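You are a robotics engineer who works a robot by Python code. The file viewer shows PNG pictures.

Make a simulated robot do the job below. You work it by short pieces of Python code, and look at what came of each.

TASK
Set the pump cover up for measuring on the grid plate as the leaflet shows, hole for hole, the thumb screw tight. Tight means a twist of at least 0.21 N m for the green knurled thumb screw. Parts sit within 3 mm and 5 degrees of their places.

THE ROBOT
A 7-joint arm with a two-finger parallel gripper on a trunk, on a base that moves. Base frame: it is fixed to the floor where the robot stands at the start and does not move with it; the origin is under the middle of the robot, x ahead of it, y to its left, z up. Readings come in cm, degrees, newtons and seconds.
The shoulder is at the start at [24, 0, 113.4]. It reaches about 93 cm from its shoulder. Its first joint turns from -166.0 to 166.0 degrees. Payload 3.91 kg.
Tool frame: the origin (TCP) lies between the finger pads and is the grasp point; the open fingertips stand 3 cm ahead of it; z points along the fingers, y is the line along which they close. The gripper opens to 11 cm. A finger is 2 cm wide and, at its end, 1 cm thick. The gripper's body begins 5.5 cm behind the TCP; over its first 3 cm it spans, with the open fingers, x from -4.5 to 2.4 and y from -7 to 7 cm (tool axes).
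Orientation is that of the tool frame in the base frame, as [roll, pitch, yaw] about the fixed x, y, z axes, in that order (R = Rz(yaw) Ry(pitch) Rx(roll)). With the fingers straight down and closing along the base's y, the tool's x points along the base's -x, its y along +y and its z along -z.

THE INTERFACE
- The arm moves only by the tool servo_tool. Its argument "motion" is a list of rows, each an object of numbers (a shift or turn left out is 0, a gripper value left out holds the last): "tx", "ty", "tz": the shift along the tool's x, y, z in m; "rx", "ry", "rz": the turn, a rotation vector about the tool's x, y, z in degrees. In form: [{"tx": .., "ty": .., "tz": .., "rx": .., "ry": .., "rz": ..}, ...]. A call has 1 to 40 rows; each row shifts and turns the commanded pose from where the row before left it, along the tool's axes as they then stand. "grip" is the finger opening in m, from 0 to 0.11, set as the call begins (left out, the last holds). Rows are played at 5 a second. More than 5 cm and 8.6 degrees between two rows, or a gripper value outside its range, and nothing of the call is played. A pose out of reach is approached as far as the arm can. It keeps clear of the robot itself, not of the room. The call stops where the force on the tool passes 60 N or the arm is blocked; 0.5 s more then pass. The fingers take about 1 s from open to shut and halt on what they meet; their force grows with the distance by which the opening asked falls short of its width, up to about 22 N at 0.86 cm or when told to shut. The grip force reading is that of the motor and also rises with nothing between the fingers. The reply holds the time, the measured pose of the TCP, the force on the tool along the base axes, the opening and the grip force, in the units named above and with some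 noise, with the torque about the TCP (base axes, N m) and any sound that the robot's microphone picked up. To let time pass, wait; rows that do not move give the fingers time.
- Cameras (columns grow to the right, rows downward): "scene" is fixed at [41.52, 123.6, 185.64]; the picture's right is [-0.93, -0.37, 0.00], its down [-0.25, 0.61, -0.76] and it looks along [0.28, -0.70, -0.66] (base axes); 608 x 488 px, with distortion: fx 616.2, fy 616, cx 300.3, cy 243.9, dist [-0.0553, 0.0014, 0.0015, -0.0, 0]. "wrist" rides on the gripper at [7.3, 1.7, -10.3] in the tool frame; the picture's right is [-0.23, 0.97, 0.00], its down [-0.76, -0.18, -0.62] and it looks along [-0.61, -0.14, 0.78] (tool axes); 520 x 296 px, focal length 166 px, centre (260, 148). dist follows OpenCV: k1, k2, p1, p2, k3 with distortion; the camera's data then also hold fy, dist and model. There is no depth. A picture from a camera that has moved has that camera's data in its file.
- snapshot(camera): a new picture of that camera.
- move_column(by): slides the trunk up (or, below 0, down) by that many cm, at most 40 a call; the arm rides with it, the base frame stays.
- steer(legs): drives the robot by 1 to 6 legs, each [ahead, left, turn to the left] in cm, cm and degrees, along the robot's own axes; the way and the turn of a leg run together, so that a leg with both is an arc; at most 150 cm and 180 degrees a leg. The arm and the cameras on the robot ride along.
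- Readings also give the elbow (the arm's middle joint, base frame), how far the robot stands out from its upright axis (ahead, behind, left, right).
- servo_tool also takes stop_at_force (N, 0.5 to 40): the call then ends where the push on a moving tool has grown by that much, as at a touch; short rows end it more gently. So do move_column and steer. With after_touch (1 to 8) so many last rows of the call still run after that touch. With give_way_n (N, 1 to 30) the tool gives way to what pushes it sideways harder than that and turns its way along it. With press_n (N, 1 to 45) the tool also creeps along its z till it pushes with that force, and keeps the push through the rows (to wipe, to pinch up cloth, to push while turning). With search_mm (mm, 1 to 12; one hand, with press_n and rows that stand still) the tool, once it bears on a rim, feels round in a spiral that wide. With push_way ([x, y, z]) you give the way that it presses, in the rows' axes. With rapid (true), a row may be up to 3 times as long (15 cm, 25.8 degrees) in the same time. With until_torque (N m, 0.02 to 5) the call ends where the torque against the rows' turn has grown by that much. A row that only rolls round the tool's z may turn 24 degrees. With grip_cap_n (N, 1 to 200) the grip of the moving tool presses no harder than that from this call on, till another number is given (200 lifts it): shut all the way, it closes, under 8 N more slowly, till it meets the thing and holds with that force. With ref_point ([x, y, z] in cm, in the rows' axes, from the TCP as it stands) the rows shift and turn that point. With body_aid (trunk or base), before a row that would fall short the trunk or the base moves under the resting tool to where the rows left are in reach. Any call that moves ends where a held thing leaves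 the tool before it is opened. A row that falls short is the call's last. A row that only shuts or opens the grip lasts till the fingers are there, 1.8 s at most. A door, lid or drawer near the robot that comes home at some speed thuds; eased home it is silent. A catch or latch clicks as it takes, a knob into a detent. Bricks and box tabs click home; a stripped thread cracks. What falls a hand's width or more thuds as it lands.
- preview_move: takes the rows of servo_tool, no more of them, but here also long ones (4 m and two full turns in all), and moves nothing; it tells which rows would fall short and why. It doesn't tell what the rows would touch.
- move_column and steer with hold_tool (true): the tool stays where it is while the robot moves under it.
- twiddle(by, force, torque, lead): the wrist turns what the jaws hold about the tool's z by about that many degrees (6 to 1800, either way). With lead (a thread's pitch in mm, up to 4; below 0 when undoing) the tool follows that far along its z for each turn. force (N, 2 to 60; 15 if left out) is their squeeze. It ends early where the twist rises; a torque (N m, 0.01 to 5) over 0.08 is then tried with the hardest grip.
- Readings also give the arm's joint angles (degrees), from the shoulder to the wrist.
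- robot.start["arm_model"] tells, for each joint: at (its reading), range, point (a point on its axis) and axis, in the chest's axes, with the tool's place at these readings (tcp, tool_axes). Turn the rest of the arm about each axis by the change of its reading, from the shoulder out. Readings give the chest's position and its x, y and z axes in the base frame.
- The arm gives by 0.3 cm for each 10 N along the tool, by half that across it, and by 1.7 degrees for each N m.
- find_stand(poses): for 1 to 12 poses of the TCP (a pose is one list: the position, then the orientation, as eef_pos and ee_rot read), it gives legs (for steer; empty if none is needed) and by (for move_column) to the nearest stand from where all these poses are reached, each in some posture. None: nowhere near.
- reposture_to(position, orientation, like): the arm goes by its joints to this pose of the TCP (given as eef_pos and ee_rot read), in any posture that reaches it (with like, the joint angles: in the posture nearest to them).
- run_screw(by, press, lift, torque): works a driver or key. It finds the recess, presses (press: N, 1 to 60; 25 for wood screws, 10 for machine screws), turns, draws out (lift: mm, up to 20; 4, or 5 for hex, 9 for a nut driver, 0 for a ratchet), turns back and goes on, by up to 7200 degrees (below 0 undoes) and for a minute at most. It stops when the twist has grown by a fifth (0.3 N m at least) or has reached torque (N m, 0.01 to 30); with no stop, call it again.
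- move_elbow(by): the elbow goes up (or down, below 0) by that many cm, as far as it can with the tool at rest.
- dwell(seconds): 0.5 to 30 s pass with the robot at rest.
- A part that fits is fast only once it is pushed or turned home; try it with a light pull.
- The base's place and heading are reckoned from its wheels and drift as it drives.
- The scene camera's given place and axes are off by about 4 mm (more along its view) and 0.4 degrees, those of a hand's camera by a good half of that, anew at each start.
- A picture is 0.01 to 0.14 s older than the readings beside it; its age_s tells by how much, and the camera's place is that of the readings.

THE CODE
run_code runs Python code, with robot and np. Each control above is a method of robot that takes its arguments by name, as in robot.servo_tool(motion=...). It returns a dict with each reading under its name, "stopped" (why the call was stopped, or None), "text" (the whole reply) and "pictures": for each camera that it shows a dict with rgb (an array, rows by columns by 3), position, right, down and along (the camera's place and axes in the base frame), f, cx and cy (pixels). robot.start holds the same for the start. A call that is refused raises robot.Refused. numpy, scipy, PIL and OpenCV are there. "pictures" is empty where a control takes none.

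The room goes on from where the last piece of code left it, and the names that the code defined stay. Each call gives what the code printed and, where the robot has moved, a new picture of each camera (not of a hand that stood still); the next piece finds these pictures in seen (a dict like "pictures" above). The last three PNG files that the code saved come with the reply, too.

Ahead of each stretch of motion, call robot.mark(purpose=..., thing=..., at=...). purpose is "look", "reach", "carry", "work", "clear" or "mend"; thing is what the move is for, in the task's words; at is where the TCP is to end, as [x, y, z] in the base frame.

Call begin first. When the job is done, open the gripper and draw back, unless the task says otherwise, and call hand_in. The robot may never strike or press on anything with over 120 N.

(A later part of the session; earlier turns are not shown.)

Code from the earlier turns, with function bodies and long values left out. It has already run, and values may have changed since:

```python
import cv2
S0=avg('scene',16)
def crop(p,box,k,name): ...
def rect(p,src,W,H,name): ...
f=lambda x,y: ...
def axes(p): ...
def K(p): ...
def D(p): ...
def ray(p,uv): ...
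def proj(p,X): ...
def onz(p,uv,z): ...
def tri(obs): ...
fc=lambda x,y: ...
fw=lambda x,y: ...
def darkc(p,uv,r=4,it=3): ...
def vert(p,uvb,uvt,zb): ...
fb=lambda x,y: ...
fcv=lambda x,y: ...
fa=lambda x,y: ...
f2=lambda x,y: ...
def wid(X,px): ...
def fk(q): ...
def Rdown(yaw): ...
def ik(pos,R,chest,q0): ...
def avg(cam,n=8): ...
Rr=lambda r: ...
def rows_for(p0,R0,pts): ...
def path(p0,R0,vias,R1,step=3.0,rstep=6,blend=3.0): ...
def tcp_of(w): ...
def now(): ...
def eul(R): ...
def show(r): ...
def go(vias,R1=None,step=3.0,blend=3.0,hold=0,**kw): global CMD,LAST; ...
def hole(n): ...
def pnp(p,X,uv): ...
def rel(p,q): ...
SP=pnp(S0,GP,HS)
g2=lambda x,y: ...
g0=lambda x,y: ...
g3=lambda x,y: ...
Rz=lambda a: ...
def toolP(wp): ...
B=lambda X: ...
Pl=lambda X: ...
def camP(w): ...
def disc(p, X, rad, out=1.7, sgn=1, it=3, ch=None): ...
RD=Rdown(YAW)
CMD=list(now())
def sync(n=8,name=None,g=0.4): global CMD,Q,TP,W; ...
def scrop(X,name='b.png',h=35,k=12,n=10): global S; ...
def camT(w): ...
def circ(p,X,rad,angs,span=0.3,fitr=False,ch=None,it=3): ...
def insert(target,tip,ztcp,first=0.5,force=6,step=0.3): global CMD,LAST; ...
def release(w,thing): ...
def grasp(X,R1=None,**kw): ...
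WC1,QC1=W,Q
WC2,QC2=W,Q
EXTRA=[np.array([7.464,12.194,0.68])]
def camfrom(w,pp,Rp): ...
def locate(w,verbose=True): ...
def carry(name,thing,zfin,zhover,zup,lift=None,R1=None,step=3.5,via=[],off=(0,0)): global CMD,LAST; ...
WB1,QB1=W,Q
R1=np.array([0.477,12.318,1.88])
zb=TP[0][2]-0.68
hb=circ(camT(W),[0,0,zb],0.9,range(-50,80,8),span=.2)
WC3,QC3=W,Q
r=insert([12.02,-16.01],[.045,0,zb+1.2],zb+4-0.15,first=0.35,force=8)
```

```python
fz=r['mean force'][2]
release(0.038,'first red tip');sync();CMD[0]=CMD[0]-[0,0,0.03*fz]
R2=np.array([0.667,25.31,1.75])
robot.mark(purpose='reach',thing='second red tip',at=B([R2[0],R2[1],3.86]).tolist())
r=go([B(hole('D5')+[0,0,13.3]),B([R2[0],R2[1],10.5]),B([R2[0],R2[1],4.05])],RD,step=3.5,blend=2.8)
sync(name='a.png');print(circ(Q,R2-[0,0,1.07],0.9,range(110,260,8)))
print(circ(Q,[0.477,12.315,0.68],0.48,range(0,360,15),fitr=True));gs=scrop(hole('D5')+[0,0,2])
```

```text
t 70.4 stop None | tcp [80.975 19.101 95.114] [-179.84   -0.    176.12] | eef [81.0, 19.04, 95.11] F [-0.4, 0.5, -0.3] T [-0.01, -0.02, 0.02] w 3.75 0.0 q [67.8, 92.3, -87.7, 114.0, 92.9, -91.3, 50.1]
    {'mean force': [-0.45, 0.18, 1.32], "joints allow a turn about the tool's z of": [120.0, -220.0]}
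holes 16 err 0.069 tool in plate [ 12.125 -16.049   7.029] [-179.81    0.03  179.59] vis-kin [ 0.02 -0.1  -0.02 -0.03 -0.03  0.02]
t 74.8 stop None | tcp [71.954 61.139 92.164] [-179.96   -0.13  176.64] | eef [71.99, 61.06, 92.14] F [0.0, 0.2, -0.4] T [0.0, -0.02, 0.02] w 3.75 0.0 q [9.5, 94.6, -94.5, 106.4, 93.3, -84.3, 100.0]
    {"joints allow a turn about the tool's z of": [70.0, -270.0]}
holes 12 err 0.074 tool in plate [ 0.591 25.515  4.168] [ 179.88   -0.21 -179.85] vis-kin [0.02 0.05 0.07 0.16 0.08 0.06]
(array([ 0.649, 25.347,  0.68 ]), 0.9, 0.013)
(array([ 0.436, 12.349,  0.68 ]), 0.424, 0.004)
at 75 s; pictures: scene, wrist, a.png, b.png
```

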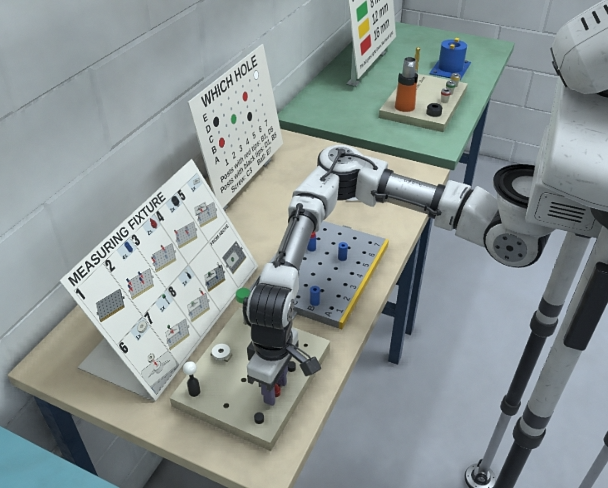

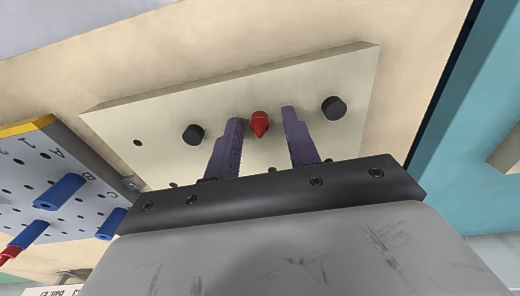

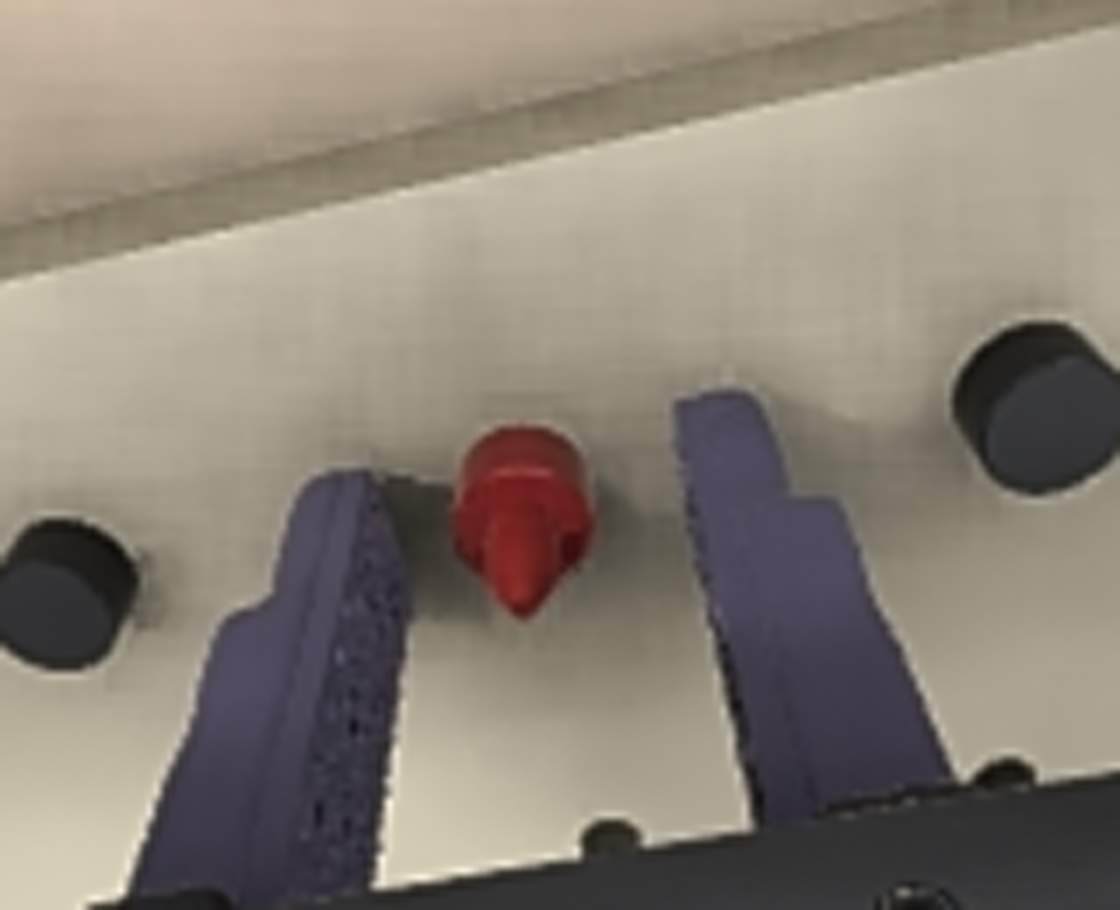

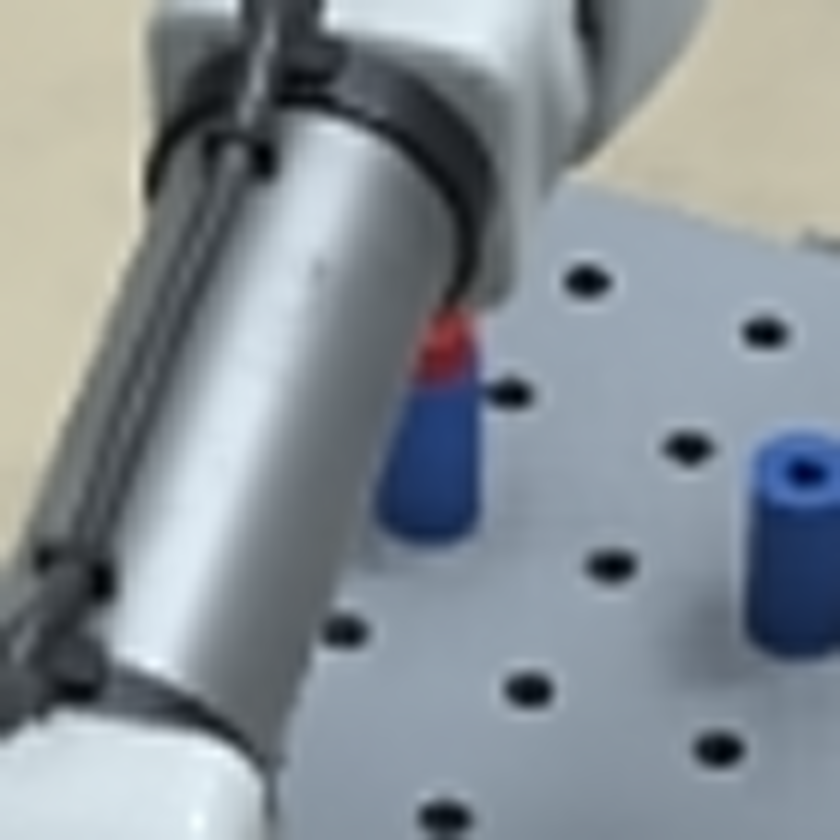

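```python
r=grasp([0.65,25.35,3.88])
assert 1.55<r['grip_width']<1.9
zb=TP[0][2]-0.68
r=carry('B1','second red tip',zb+4,zb+4+2.1,zb+4+4.2,lift=[0.4,1.0,1.9,3.2,4.8])
sync(name='a.png');hb=circ(camT(W),[0,0,zb],0.9,range(-50,80,8),span=.2);print(zb,hb)
pt=circ(Q,hole('B1')+[0,0,4],1.1,range(110,240,8),span=.2);print('post',pt,circ(Q,hole('B1'),1.1,range(110,240,8),span=.2))
```

```text
t 75.9 stop None | tcp [71.971 60.828 91.978] [179.82  -0.21 176.63] | eef [71.95, 60.96, 91.99] F [-0.2, -0.5, -0.8] T [-0.01, -0.01, 0.01] w 1.67 22.0 q [9.7, 94.4, -94.6, 106.5, 93.0, -84.2, 99.9]
    {'mean force': [-0.04, -0.01, 0.22], "joints allow a turn about the tool's z of": [70.0, -270.0]}
holes 12 err 0.085 tool in plate [ 0.655 25.357  3.931] [ 179.85   -0.2  -179.85] vis-kin [ 0.05  0.2   0.02 -0.03 -0.01  0.07]
t 79.5 stop None | tcp [73.728 35.235 97.352] [179.91  -0.12 176.66] | eef [73.91, 35.22, 97.25] F [-0.8, 0.8, 0.7] T [0.01, 0.02, -0.01] w 1.67 21.7 q [52.4, 95.6, -85.1, 127.5, 97.6, -90.5, 78.9]
    {"joints allow a turn about the tool's z of": [100.0, -250.0]}
holes 24 err 0.067 tool in plate [ 3.89  -0.235  9.344] [ 179.86   -0.21 -179.85] vis-kin [-0.01  0.05  0.06  0.06  0.09  0.04]
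3.2509763949637285 (array([0.005, 0.002, 3.251]), 0.9, 0.011)
post (array([3.992, 0.019, 4.   ]), 1.1, 0.009) (array([4.015, 0.02 , 0.   ]), 1.1, 0.007)
at 80 s; pictures: scene, wrist, a.png
```

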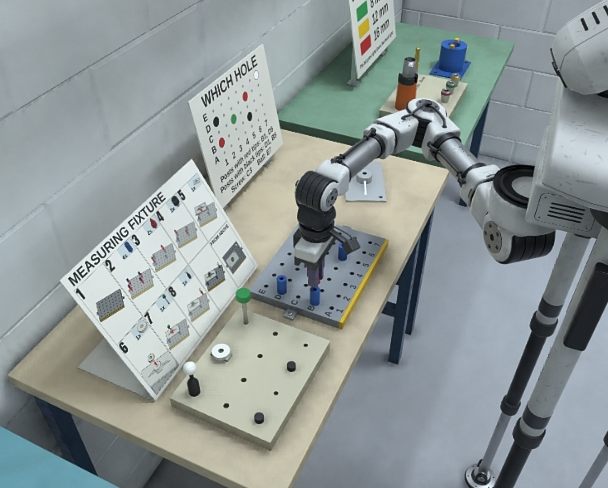

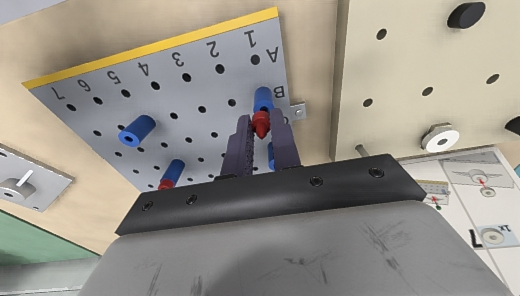

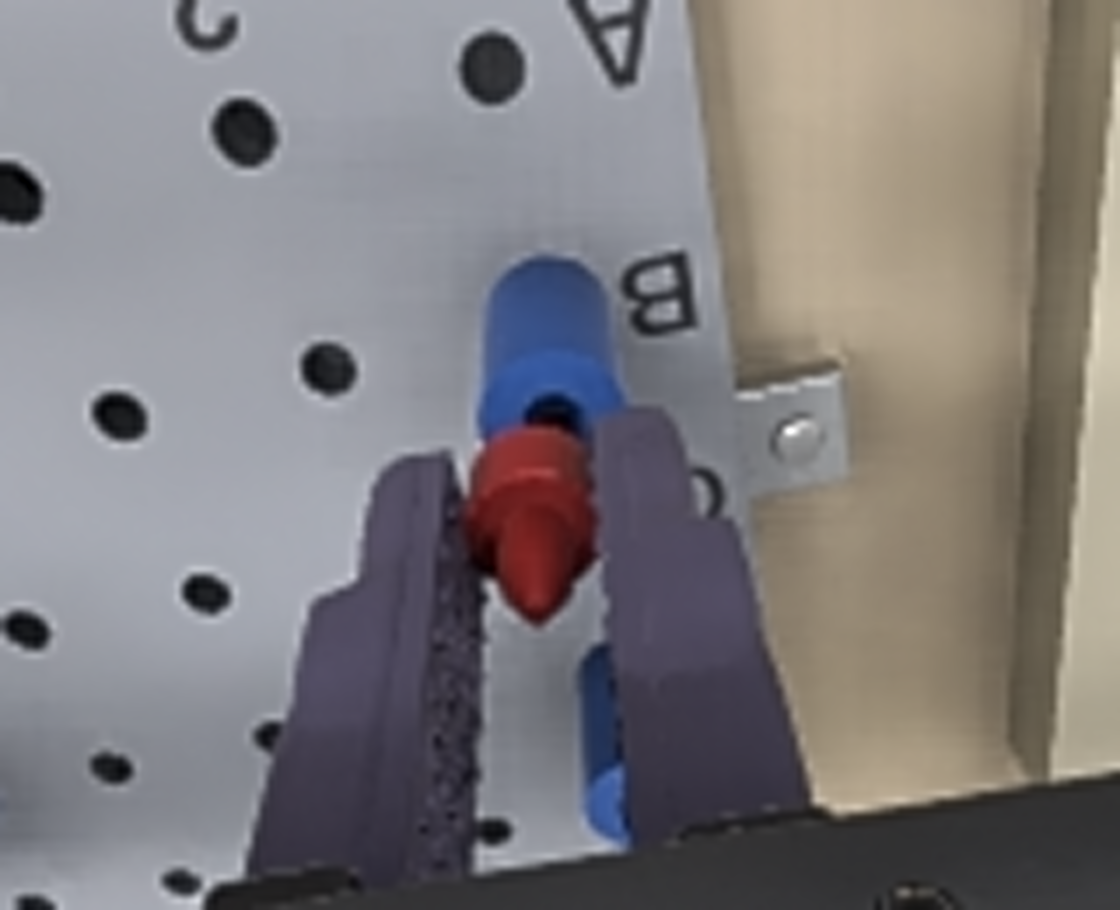

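```python
r=insert([3.99,0.0],[.005,0,zb+1.2],zb+4-0.17,first=0.3,force=8)
sync(name='a.png')
```

```text
tip [ 3.869 -0.224  4.893] corr [0.121 0.224]
t 82.2 stop stopped in row 10: the force on the tool changed by as much as was asked; the commanded pose now lies on the row's line, as far along as the tool got | tcp [74.034 35.579 95.313] [179.91  -0.04 176.71] | eef [73.95, 35.54, 95.11] F [-0.3, -0.4, 0.2] T [0.01, 0.03, 0.0] w 1.67 22.5 q [51.7, 94.3, -88.2, 127.5, 94.6, -88.7, 79.3]
    {'mean force': [-1.81, -1.43, 6.46], "joints allow a turn about the tool's z of": [90.0, -250.0], 'stopped in row 10': "the force on the tool changed by as much as was asked; the commanded pose now lies on the row's line, as far along as the tool got"}
holes 21 err 0.059 tool in plate [4.02  0.072 7.317] [ 179.82   -0.11 -179.87] vis-kin [-0.16 -0.01  0.07  0.09  0.07 -0.02]
at 82 s; pictures: scene, wrist, a.png
```

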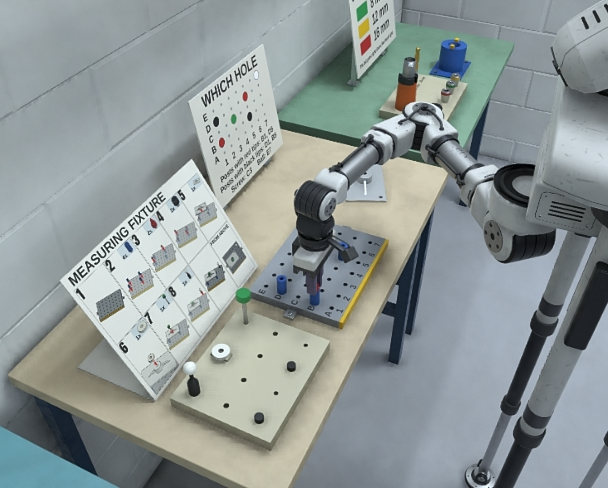

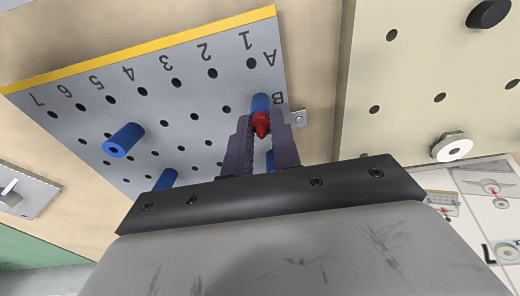

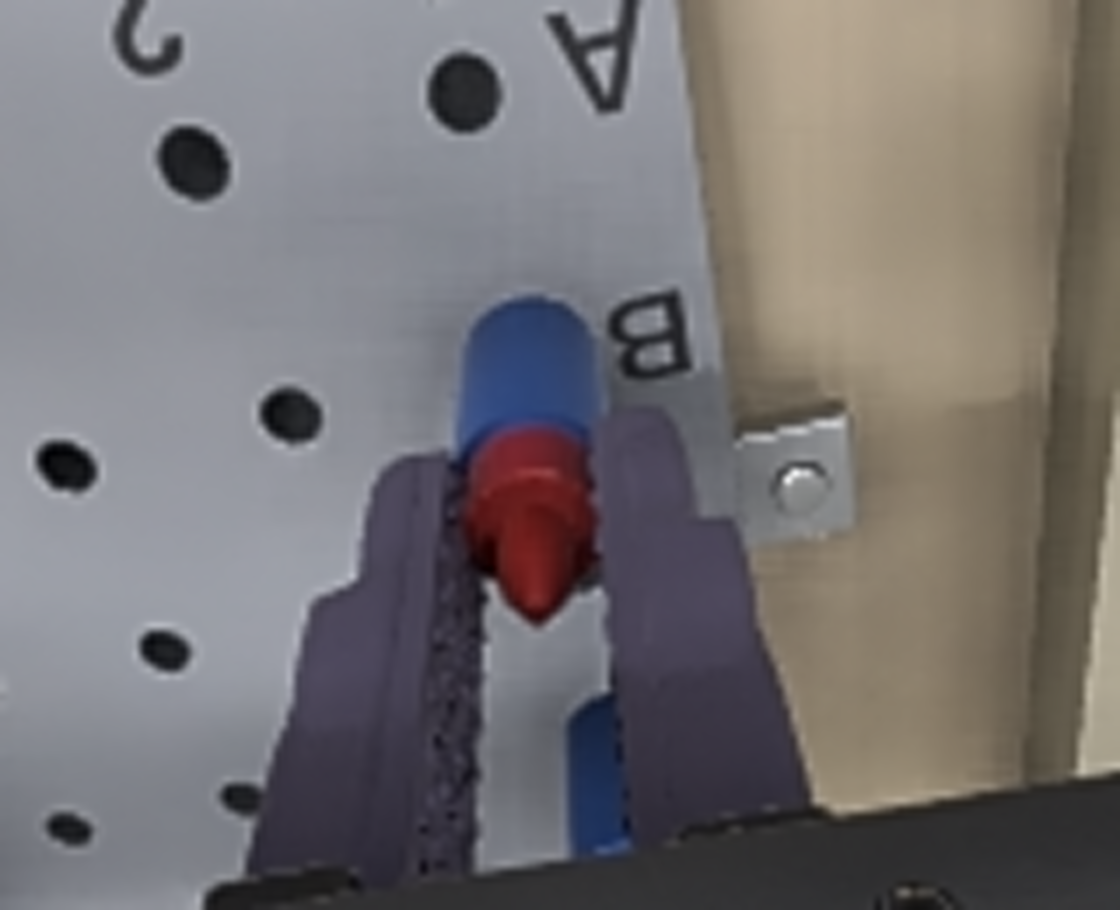

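```python
release(0.038,'second red tip');sync()
EXTRA+= [np.array([0.465,12.32,0.68]),np.array([0.655,25.32,0.68])]
K1=np.array([0.565,18.82,1.75])
robot.mark(purpose='reach',thing='first black tip',at=B([K1[0],K1[1],3.88]).tolist())
r=go([B(hole('B1')+[0,0,13.2]),B([K1[0],K1[1],10]),B([K1[0],K1[1],4.1])],RD,step=3.0,blend=2.8)
sync(name='a.png');kb=circ(Q,K1-[0,0,1.07],0.9,range(110,260,8));print(kb,circ(Q,K1,0.9,range(-70,70,8)))
gs=scrop(hole('B1')+[0,0,2])
```

```text
t 83.0 stop None | tcp [74.024 35.583 95.325] [179.86  -0.09 176.65] | eef [73.98, 35.53, 95.21] F [0.2, 0.6, 0.1] T [0.02, -0.02, 0.02] w 3.76 0.2 q [51.6, 94.2, -88.3, 127.4, 94.5, -88.7, 79.2]
    {'mean force': [-0.42, -0.31, 0.54], "joints allow a turn about the tool's z of": [90.0, -250.0]}
holes 21 err 0.055 tool in plate [4.078 0.101 7.247] [ 179.81   -0.15 -179.87] vis-kin [-0.09  0.02 -0.01  0.04  0.06  0.03]
t 86.0 stop None | tcp [71.655 54.353 92.013] [179.93  -0.12 176.6 ] | eef [71.69, 54.39, 91.82] F [-0.1, -0.1, 0.6] T [-0.01, 0.01, 0.02] w 3.76 0.0 q [20.3, 94.1, -94.2, 116.1, 92.0, -84.4, 98.9]
    {"joints allow a turn about the tool's z of": [70.0, -270.0]}
holes 12 err 0.054 tool in plate [ 0.648 18.716  3.995] [ 179.85   -0.14 -179.86] vis-kin [-0.03  0.04  0.05  0.08  0.02  0.09]
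(array([ 0.585, 18.825,  0.68 ]), 0.9, 0.002) (array([ 0.592, 18.83 ,  1.75 ]), 0.9, 0.01)
at 86 s; pictures: scene, wrist, a.png, b.png
```

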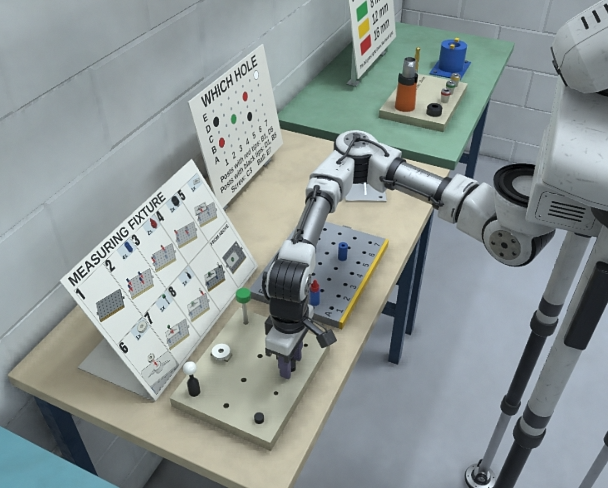

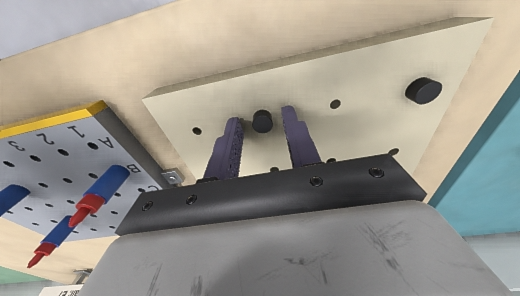

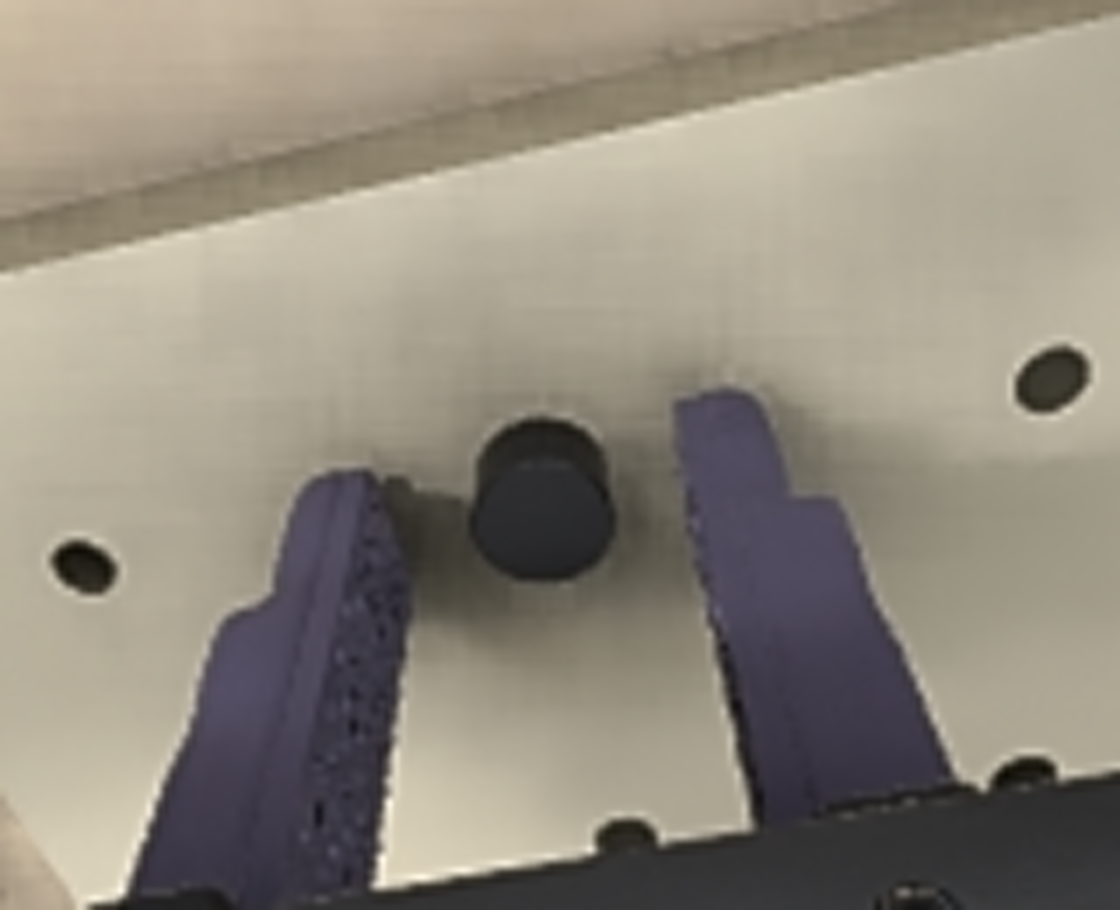

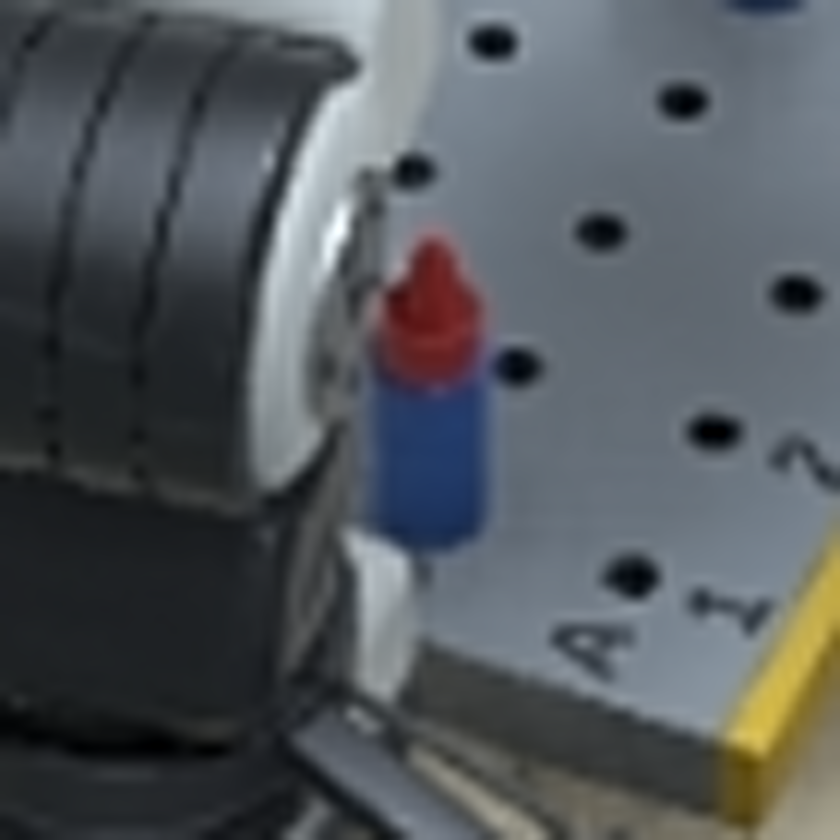

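```python
r=grasp([0.585,18.825,3.86])
assert 1.55<r['grip_width']<1.9
zb=TP[0][2]-0.68
r=carry('B5','first black tip',zb+4,zb+4+2.1,13.0,lift=[0.4,1.0,1.9,3.2,4.8],off=(0.08,0.12))
sync(name='a.png');hb=circ(camT(W),[0,0,zb],0.9,range(-50,80,8),span=.2);print(zb,hb,circ(camT(W),[0,0,zb-1.07],0.9,range(125,240,8),span=.2))
pt=circ(Q,hole('B5')+[0,0,4],1.1,range(110,240,8),span=.2);print('post',pt,circ(Q,hole('B5'),1.1,range(110,240,8),span=.2))
```

```text
t 87.1 stop None | tcp [71.579 54.538 91.931] [179.92  -0.05 176.63] | eef [71.6, 54.48, 91.92] F [0.3, -0.1, -1.2] T [-0.01, -0.01, -0.01] w 1.7 22.3 q [20.1, 94.0, -94.2, 116.0, 91.9, -84.3, 99.1]
    {'mean force': [0.03, -0.32, 0.51], "joints allow a turn about the tool's z of": [70.0, -270.0]}
holes 12 err 0.045 tool in plate [ 0.562 18.873  3.88 ] [ 179.85   -0.12 -179.88] vis-kin [-0.03  0.02  0.01  0.08  0.07  0.04]
t 91.8 stop None | tcp [72.857 19.548 97.542] [179.97  -0.06 176.61] | eef [72.99, 19.59, 97.55] F [-0.3, -0.6, 0.0] T [-0.02, 0.02, 0.02] w 1.7 21.7 q [76.8, 90.6, -82.8, 129.1, 95.2, -95.2, 56.0]
    {"joints allow a turn about the tool's z of": [120.0, -220.0]}
holes 22 err 0.052 tool in plate [  3.97  -15.933   9.437] [ 179.94    0.02 -179.92] vis-kin [-0.    0.06 -0.04  0.02 -0.07  0.02]
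3.2001696980558463 (array([0.016, 0.031, 3.2  ]), 0.9, 0.01) (array([-0.023, -0.025,  2.13 ]), 0.9, 0.001)
post (array([  3.974, -15.993,   4.   ]), 1.1, 0.006) (array([  4.009, -15.993,   0.   ]), 1.1, 0.006)
at 92 s; pictures: scene, wrist, a.png
```

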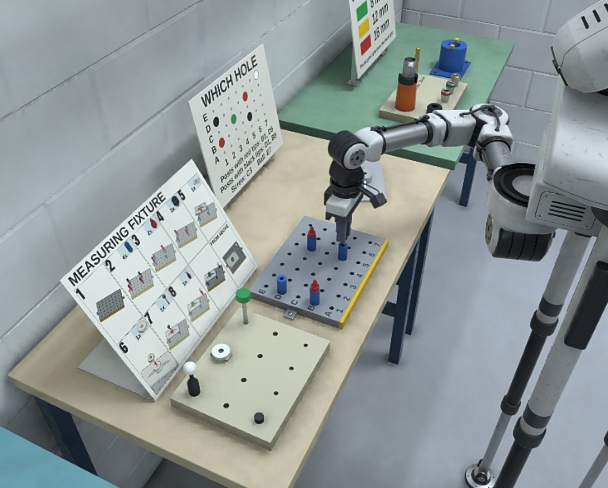

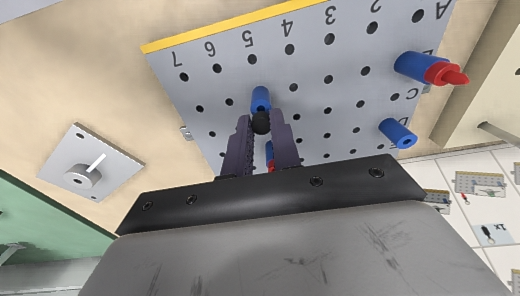

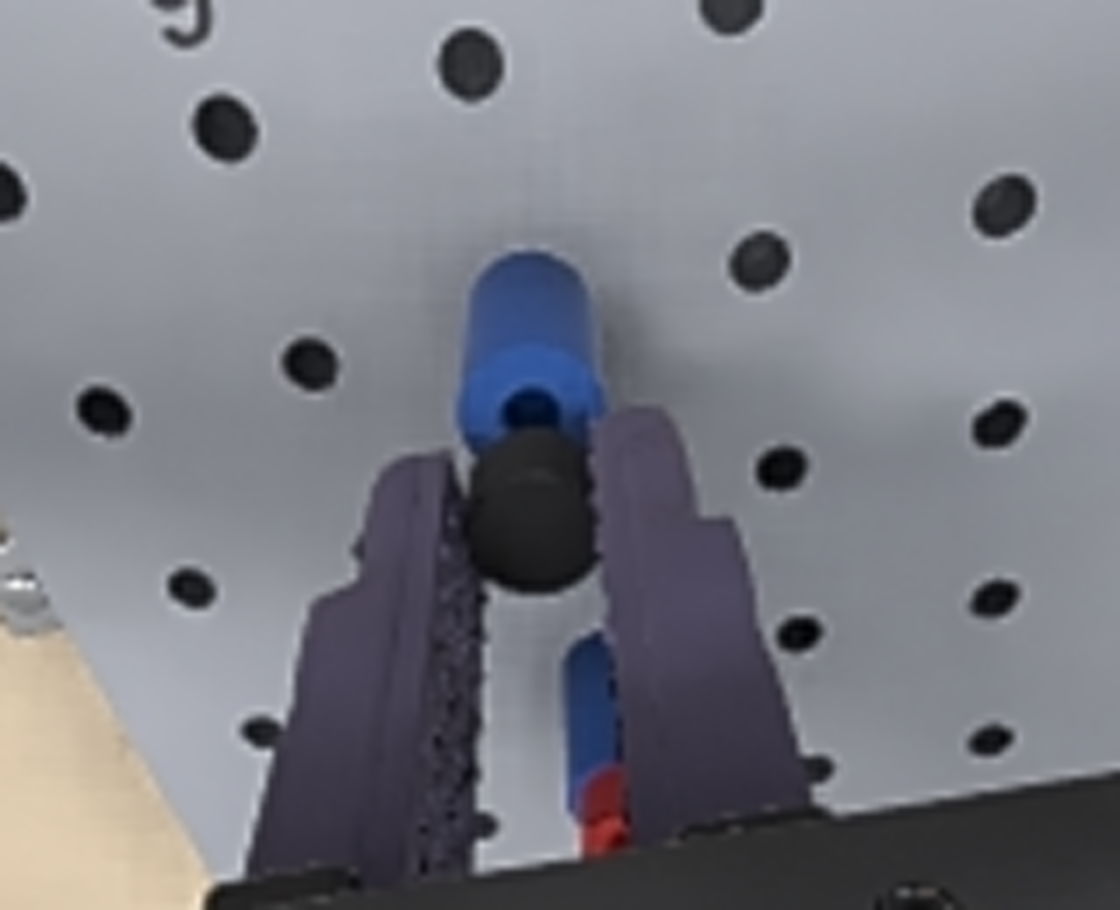

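```python
WC4,QC4=W,Q
r=insert([3.98,-16.01],[.0,0,zb+1.2],zb+4-0.17,first=0.4,force=8)
sync(name='a.png')
```

```text
tip [  3.971 -15.929   5.037] corr [ 0.009 -0.081]
t 93.9 stop None | tcp [72.944 19.578 95.314] [179.92  -0.03 176.63] | eef [72.99, 19.69, 95.26] F [-0.2, -0.6, 6.3] T [0.06, 0.0, -0.03] w 1.7 22.0 q [76.9, 88.8, -85.7, 129.4, 91.9, -93.9, 55.9]
    {'mean force': [0.48, -0.22, 6.39], "joints allow a turn about the tool's z of": [110.0, -220.0]}
holes 18 err 0.044 tool in plate [  3.98  -15.945   7.209] [ 179.88    0.08 -179.94] vis-kin [-0.08  0.02 -0.04  0.04 -0.1  -0.01]
at 94 s; pictures: scene, wrist, a.png
```

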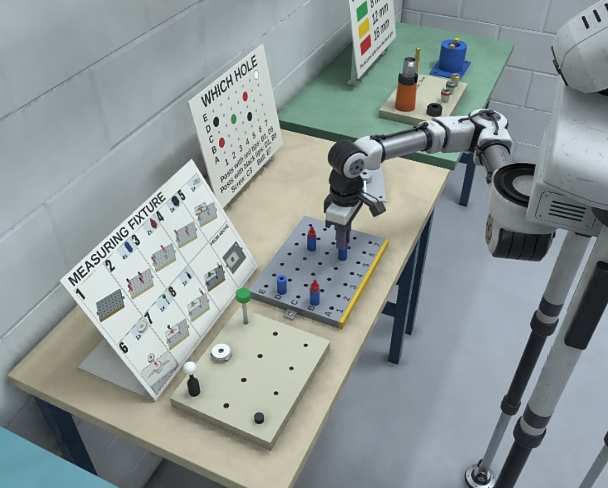

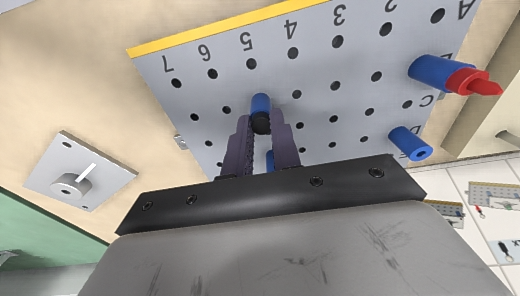

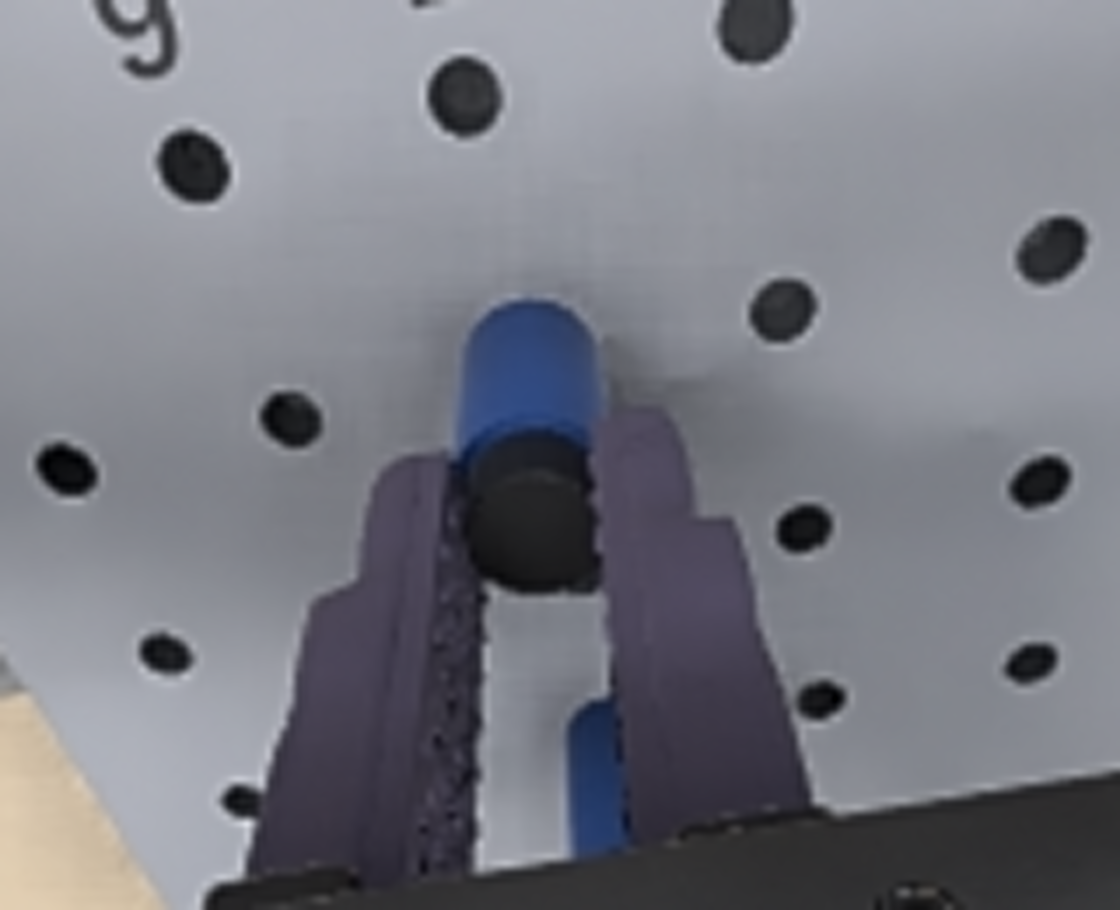

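```python
z0=TP[0][2]-0.03*r['mean force'][2]
release(0.038,'first black tip');sync();CMD[0]=B([TP[0][0],TP[0][1],min(z0,TP[0][2])])
EXTRA+= [np.array([0.565,18.82,0.68])]
K2=np.array([0.755,31.81,1.75])
robot.mark(purpose='reach',thing='second black tip',at=B([K2[0],K2[1],3.88]).tolist())
r=go([B(hole('B5')+[0,0,13.0]),B([K2[0],K2[1],10.5]),B([K2[0],K2[1],4.1])],RD,step=3.5,blend=2.8)
sync(name='a.png');kb=circ(Q,K2-[0,0,1.07],0.9,range(110,260,8));print(kb,circ(Q,K2,0.9,range(-70,70,8)))
gs=scrop(hole('C3')+[0,0,2],h=55,k=8)
```

```text
t 95.1 stop None | tcp [72.941 19.566 95.318] [179.98  -0.09 176.61] | eef [72.98, 19.68, 95.26] F [-0.1, -0.1, -0.4] T [0.02, 0.01, -0.03] w 3.79 0.0 q [76.9, 88.9, -85.7, 129.4, 92.0, -94.0, 56.0]
    {'mean force': [-0.04, 0.04, 0.0], "joints allow a turn about the tool's z of": [110.0, -220.0]}
holes 16 err 0.043 tool in plate [  3.98  -15.953   7.21 ] [ 179.92   -0.01 -179.94] vis-kin [-0.07  0.02 -0.04  0.06 -0.08 -0.01]
t 99.9 stop None | tcp [72.503 67.552 91.989] [-179.9    -0.11  176.51] | eef [72.52, 67.39, 92.0] F [-0.8, -0.6, 0.0] T [0.02, -0.01, 0.0] w 3.79 0.0 q [-0.7, 92.9, -94.2, 95.1, 92.7, -85.6, 99.1]
    {"joints allow a turn about the tool's z of": [70.0, -270.0]}
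holes 12 err 0.102 tool in plate [ 0.731 31.904  3.972] [ 179.99   -0.21 -179.92] vis-kin [0.   0.   0.05 0.11 0.11 0.12]
(array([ 0.79 , 31.821,  0.68 ]), 0.9, 0.001) (array([ 0.801, 31.828,  1.75 ]), 0.9, 0.002)
at 100 s; pictures: scene, wrist, a.png, b.png
```

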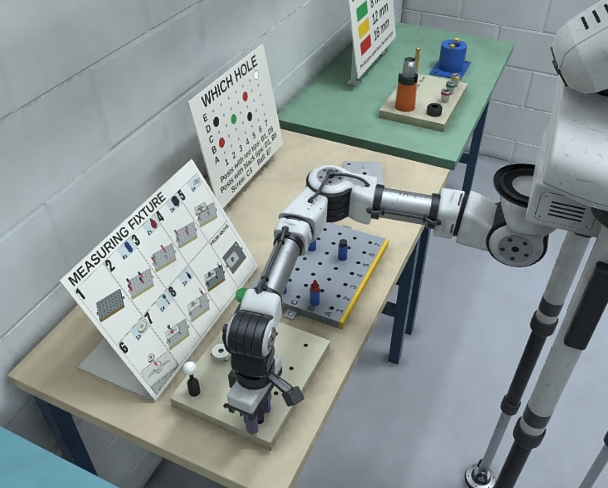

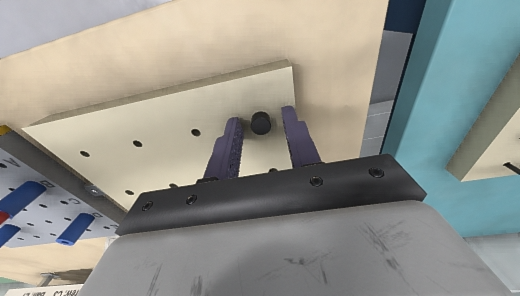

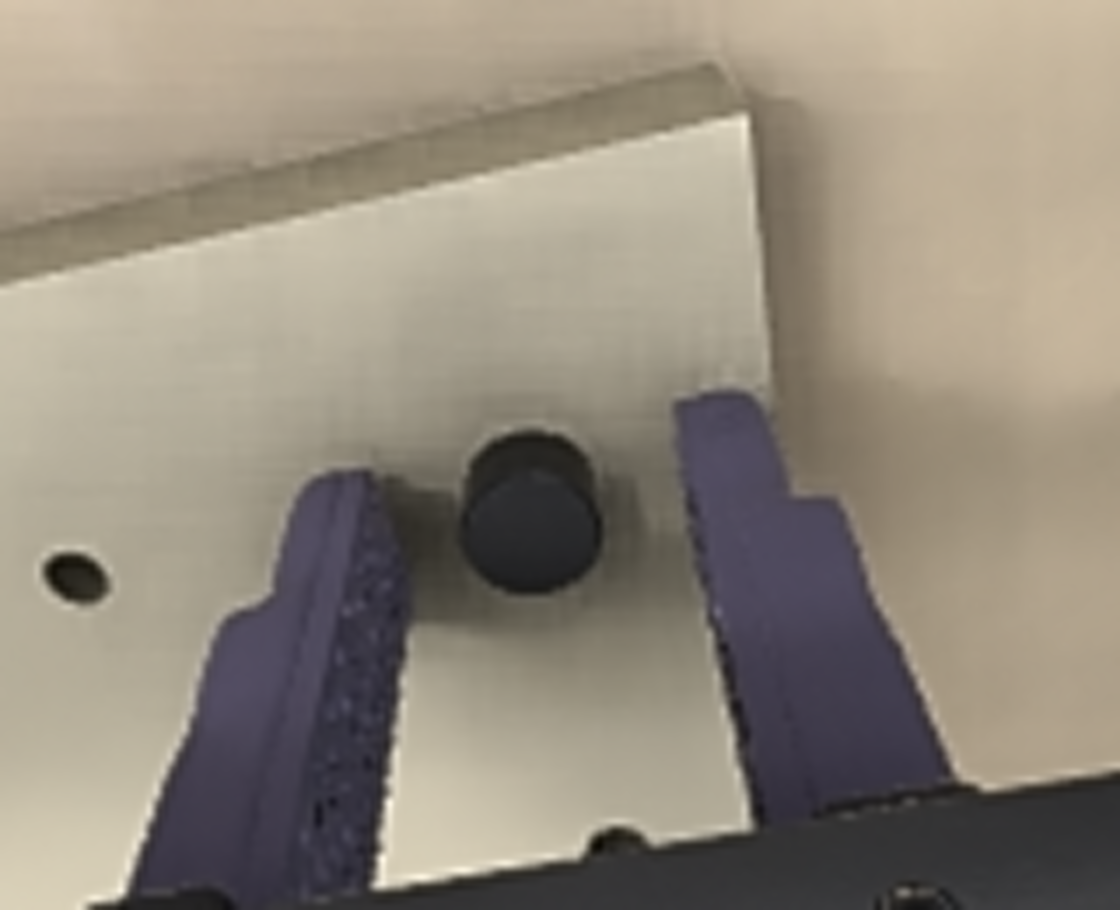

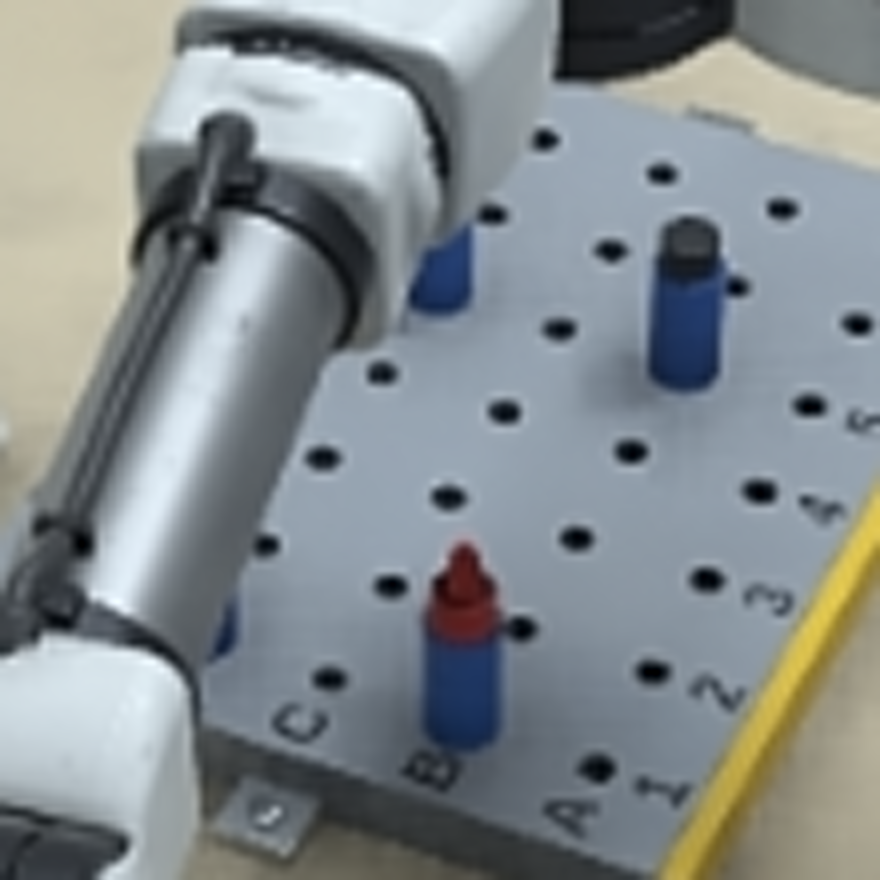

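```python
r=grasp([0.79,31.83,3.86])
assert 1.55<r['grip_width']<1.9
zb=TP[0][2]-0.68
r=carry('D1','second black tip',zb+4,zb+4+2.1,11.6,lift=[0.4,1.0,1.9,3.2,4.8],off=(0.0,0.08))
sync(name='a.png');hb=circ(camT(W),[0,0,zb],0.9,range(-50,80,8),span=.2);print(zb,hb,circ(camT(W),[0,0,zb-1.07],0.9,range(125,240,8),span=.2))
pt=circ(Q,hole('D1')+[0,0,4],1.1,range(110,240,8),span=.2);print('post',pt,circ(Q,hole('D1'),1.1,range(110,240,8),span=.2))
```

```text
t 101.0 stop None | tcp [72.538 67.363 91.987] [-179.98   -0.11  176.65] | eef [72.58, 67.33, 91.93] F [0.1, 0.8, 1.8] T [-0.04, 0.01, -0.01] w 1.68 22.4 q [-0.5, 92.9, -94.2, 95.2, 92.7, -85.7, 99.0]
    {'mean force': [0.26, 0.07, 1.37], "joints allow a turn about the tool's z of": [70.0, -270.0]}
holes 12 err 0.066 tool in plate [ 0.781 31.798  3.989] [ 179.98   -0.17 -179.9 ] vis-kin [ 0.    0.08  0.07  0.05  0.06 -0.  ]
t 105.2 stop None | tcp [81.92  34.84  97.499] [-179.87   -0.2   176.61] | eef [81.83, 34.85, 97.44] F [0.2, -0.3, 0.5] T [0.01, 0.04, 0.02] w 1.68 22.1 q [46.9, 94.2, -86.2, 112.1, 95.4, -92.1, 68.9]
    {"joints allow a turn about the tool's z of": [100.0, -240.0]}
holes 20 err 0.077 tool in plate [12.067 -0.094  9.442] [ 179.99   -0.26 -179.94] vis-kin [-0.03  0.09  0.01  0.14  0.06 -0.  ]
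3.309357693050518 (array([ 0.006, -0.002,  3.309]), 0.9, 0.008) (array([-0.019, -0.02 ,  2.239]), 0.9, 0.009)
post (array([12.033,  0.008,  4.   ]), 1.1, 0.012) (array([12.023,  0.012,  0.   ]), 1.1, 0.009)
at 105 s; pictures: scene, wrist, a.png
```

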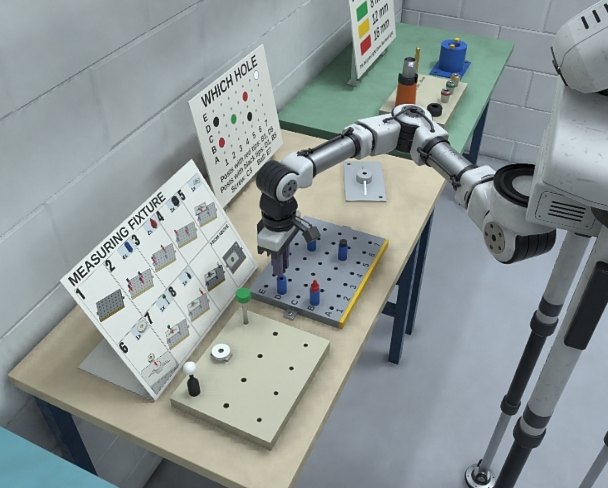

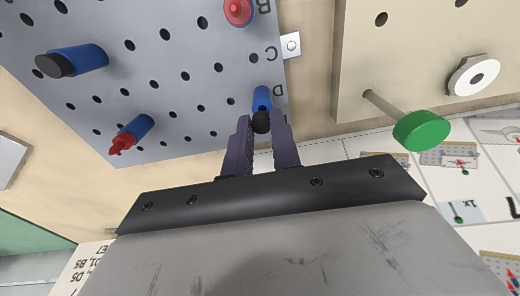

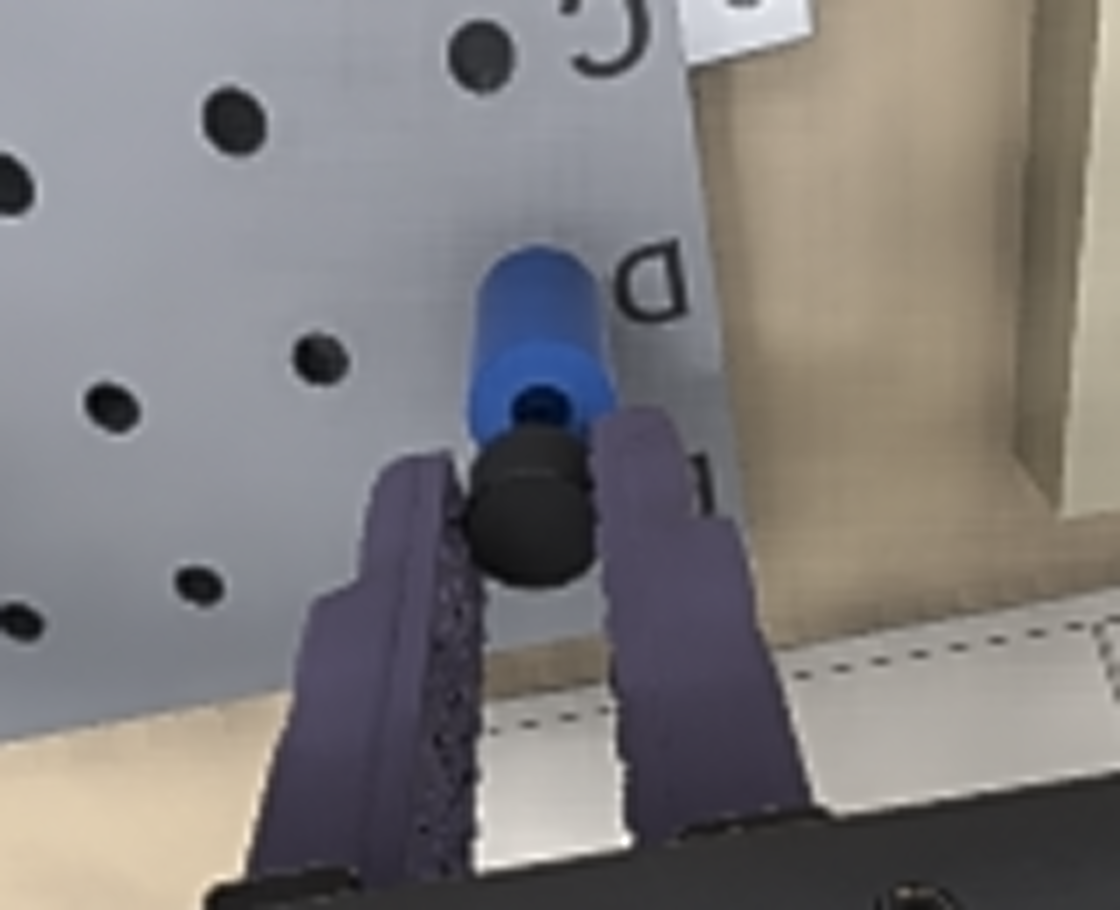

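```python
WS2,QS2=W,Q
r=insert([12.025,0.0],[.0,0,zb+1.2],zb+4-0.17,first=0.4,force=8)
sync(name='a.png')
# cover: top-down rectified views
def topdown(q,c,half,z,k=40):
    a=(np.arange(int(2*half*k))+.5)/k-half;xs,ys=np.meshgrid(a,-a)
    uv=proj(q,np.c_[c[0]+xs.ravel(),c[1]+ys.ravel(),np.full(xs.size,z)]).astype(np.float32)
    return np.clip(cv2.remap(q['rgb'].astype(np.float32),uv[:,0].reshape(xs.shape),uv[:,1].reshape(xs.shape),cv2.INTER_CUBIC),0,255).astype(np.uint8)
SP['rgb']=S0['rgb']
def multi(X,rad,qs,out=2.0):
    X=np.array(X,float)
    for it in range(3):
        obs=[]
        for q in qs:
            o=disc(q,X,rad,out=out+(0.8 if it==0 else 0))
            if o: obs.append((q,proj(q,o[0])[0]));rr=o[1]
        X,e=tri(obs)
    return X,rr,np.abs(e).max(),len(obs)
h1=tri([(SP,fcv(263,196)),(QC4,(94,197)),(QC3,(61,175))]);h2=tri([(SP,fcv(709,659)),(QC4,(80,135)),(QC3,(24,86))]);hc=tri([(SP,fcv(486,326)),(QC4,(77,180)),(QC3,(31,148))])
qs=[SP,QC1,QC2,QC4,QC3]
H1=multi(h1[0],0.45,qs,1.7);H2=multi(h2[0],0.45,qs,1.7);HC=multi(hc[0],0.55,qs,1.8)
print(H1,H2,HC,sep='\n');print((H1[0]+H2[0])/2,np.linalg.norm(H1[0]-H2[0]),np.hypot(8,16))
d=H1[0]-H2[0];ang=np.degrees(np.arctan2(d[1],d[0])-np.arctan2(-16,8));print('angle',ang)
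for q in qs: print(circ(q,HC[0],2.2,range(0,360,10),fitr=True,span=.5))
crop(QC3,(0,60,120,190),8,'b.png')
```

```text
tip [12.047 -0.093  4.933] corr [-0.022  0.093]
t 107.4 stop None | tcp [81.81  35.082 95.4  ] [-179.77   -0.14  176.61] | eef [81.99, 35.07, 95.34] F [-1.2, -1.7, 5.3] T [-0.11, 0.01, 0.01] w 1.68 22.2 q [46.6, 92.4, -88.2, 112.2, 93.0, -90.9, 69.3]
    {'mean force': [0.01, -1.26, 5.58], "joints allow a turn about the tool's z of": [100.0, -240.0]}
holes 18 err 0.074 tool in plate [12.046  0.066  7.33 ] [-179.93   -0.18 -179.94] vis-kin [ 0.07  0.02 -0.01  0.16  0.04  0.  ]
(array([ 18.221, -55.949,  -1.336]), np.float64(0.46841089725494395), np.float64(0.2951400972121121), 5)
(array([  4.453, -44.621,  -1.402]), np.float64(0.5004569671154023), np.float64(0.12527491405148794), 5)
(array([ 11.366, -50.316,   0.85 ]), np.float64(0.6001409540176403), np.float64(0.19420215767306104), 5)
[ 11.337 -50.285  -1.369] 17.829520644244212 17.88854381999832
angle 23.987890067935325
(array([ 11.305, -50.052,   0.85 ]), 2.126, 0.038)
(array([ 11.253, -50.103,   0.85 ]), 2.235, 0.031)
(array([ 11.287, -50.12 ,   0.85 ]), 2.269, 0.034)
(array([ 11.191, -50.191,   0.85 ]), 2.188, 0.033)
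(array([ 11.312, -50.135,   0.85 ]), 2.196, 0.021)
at 107 s; pictures: scene, wrist, a.png, b.png
```

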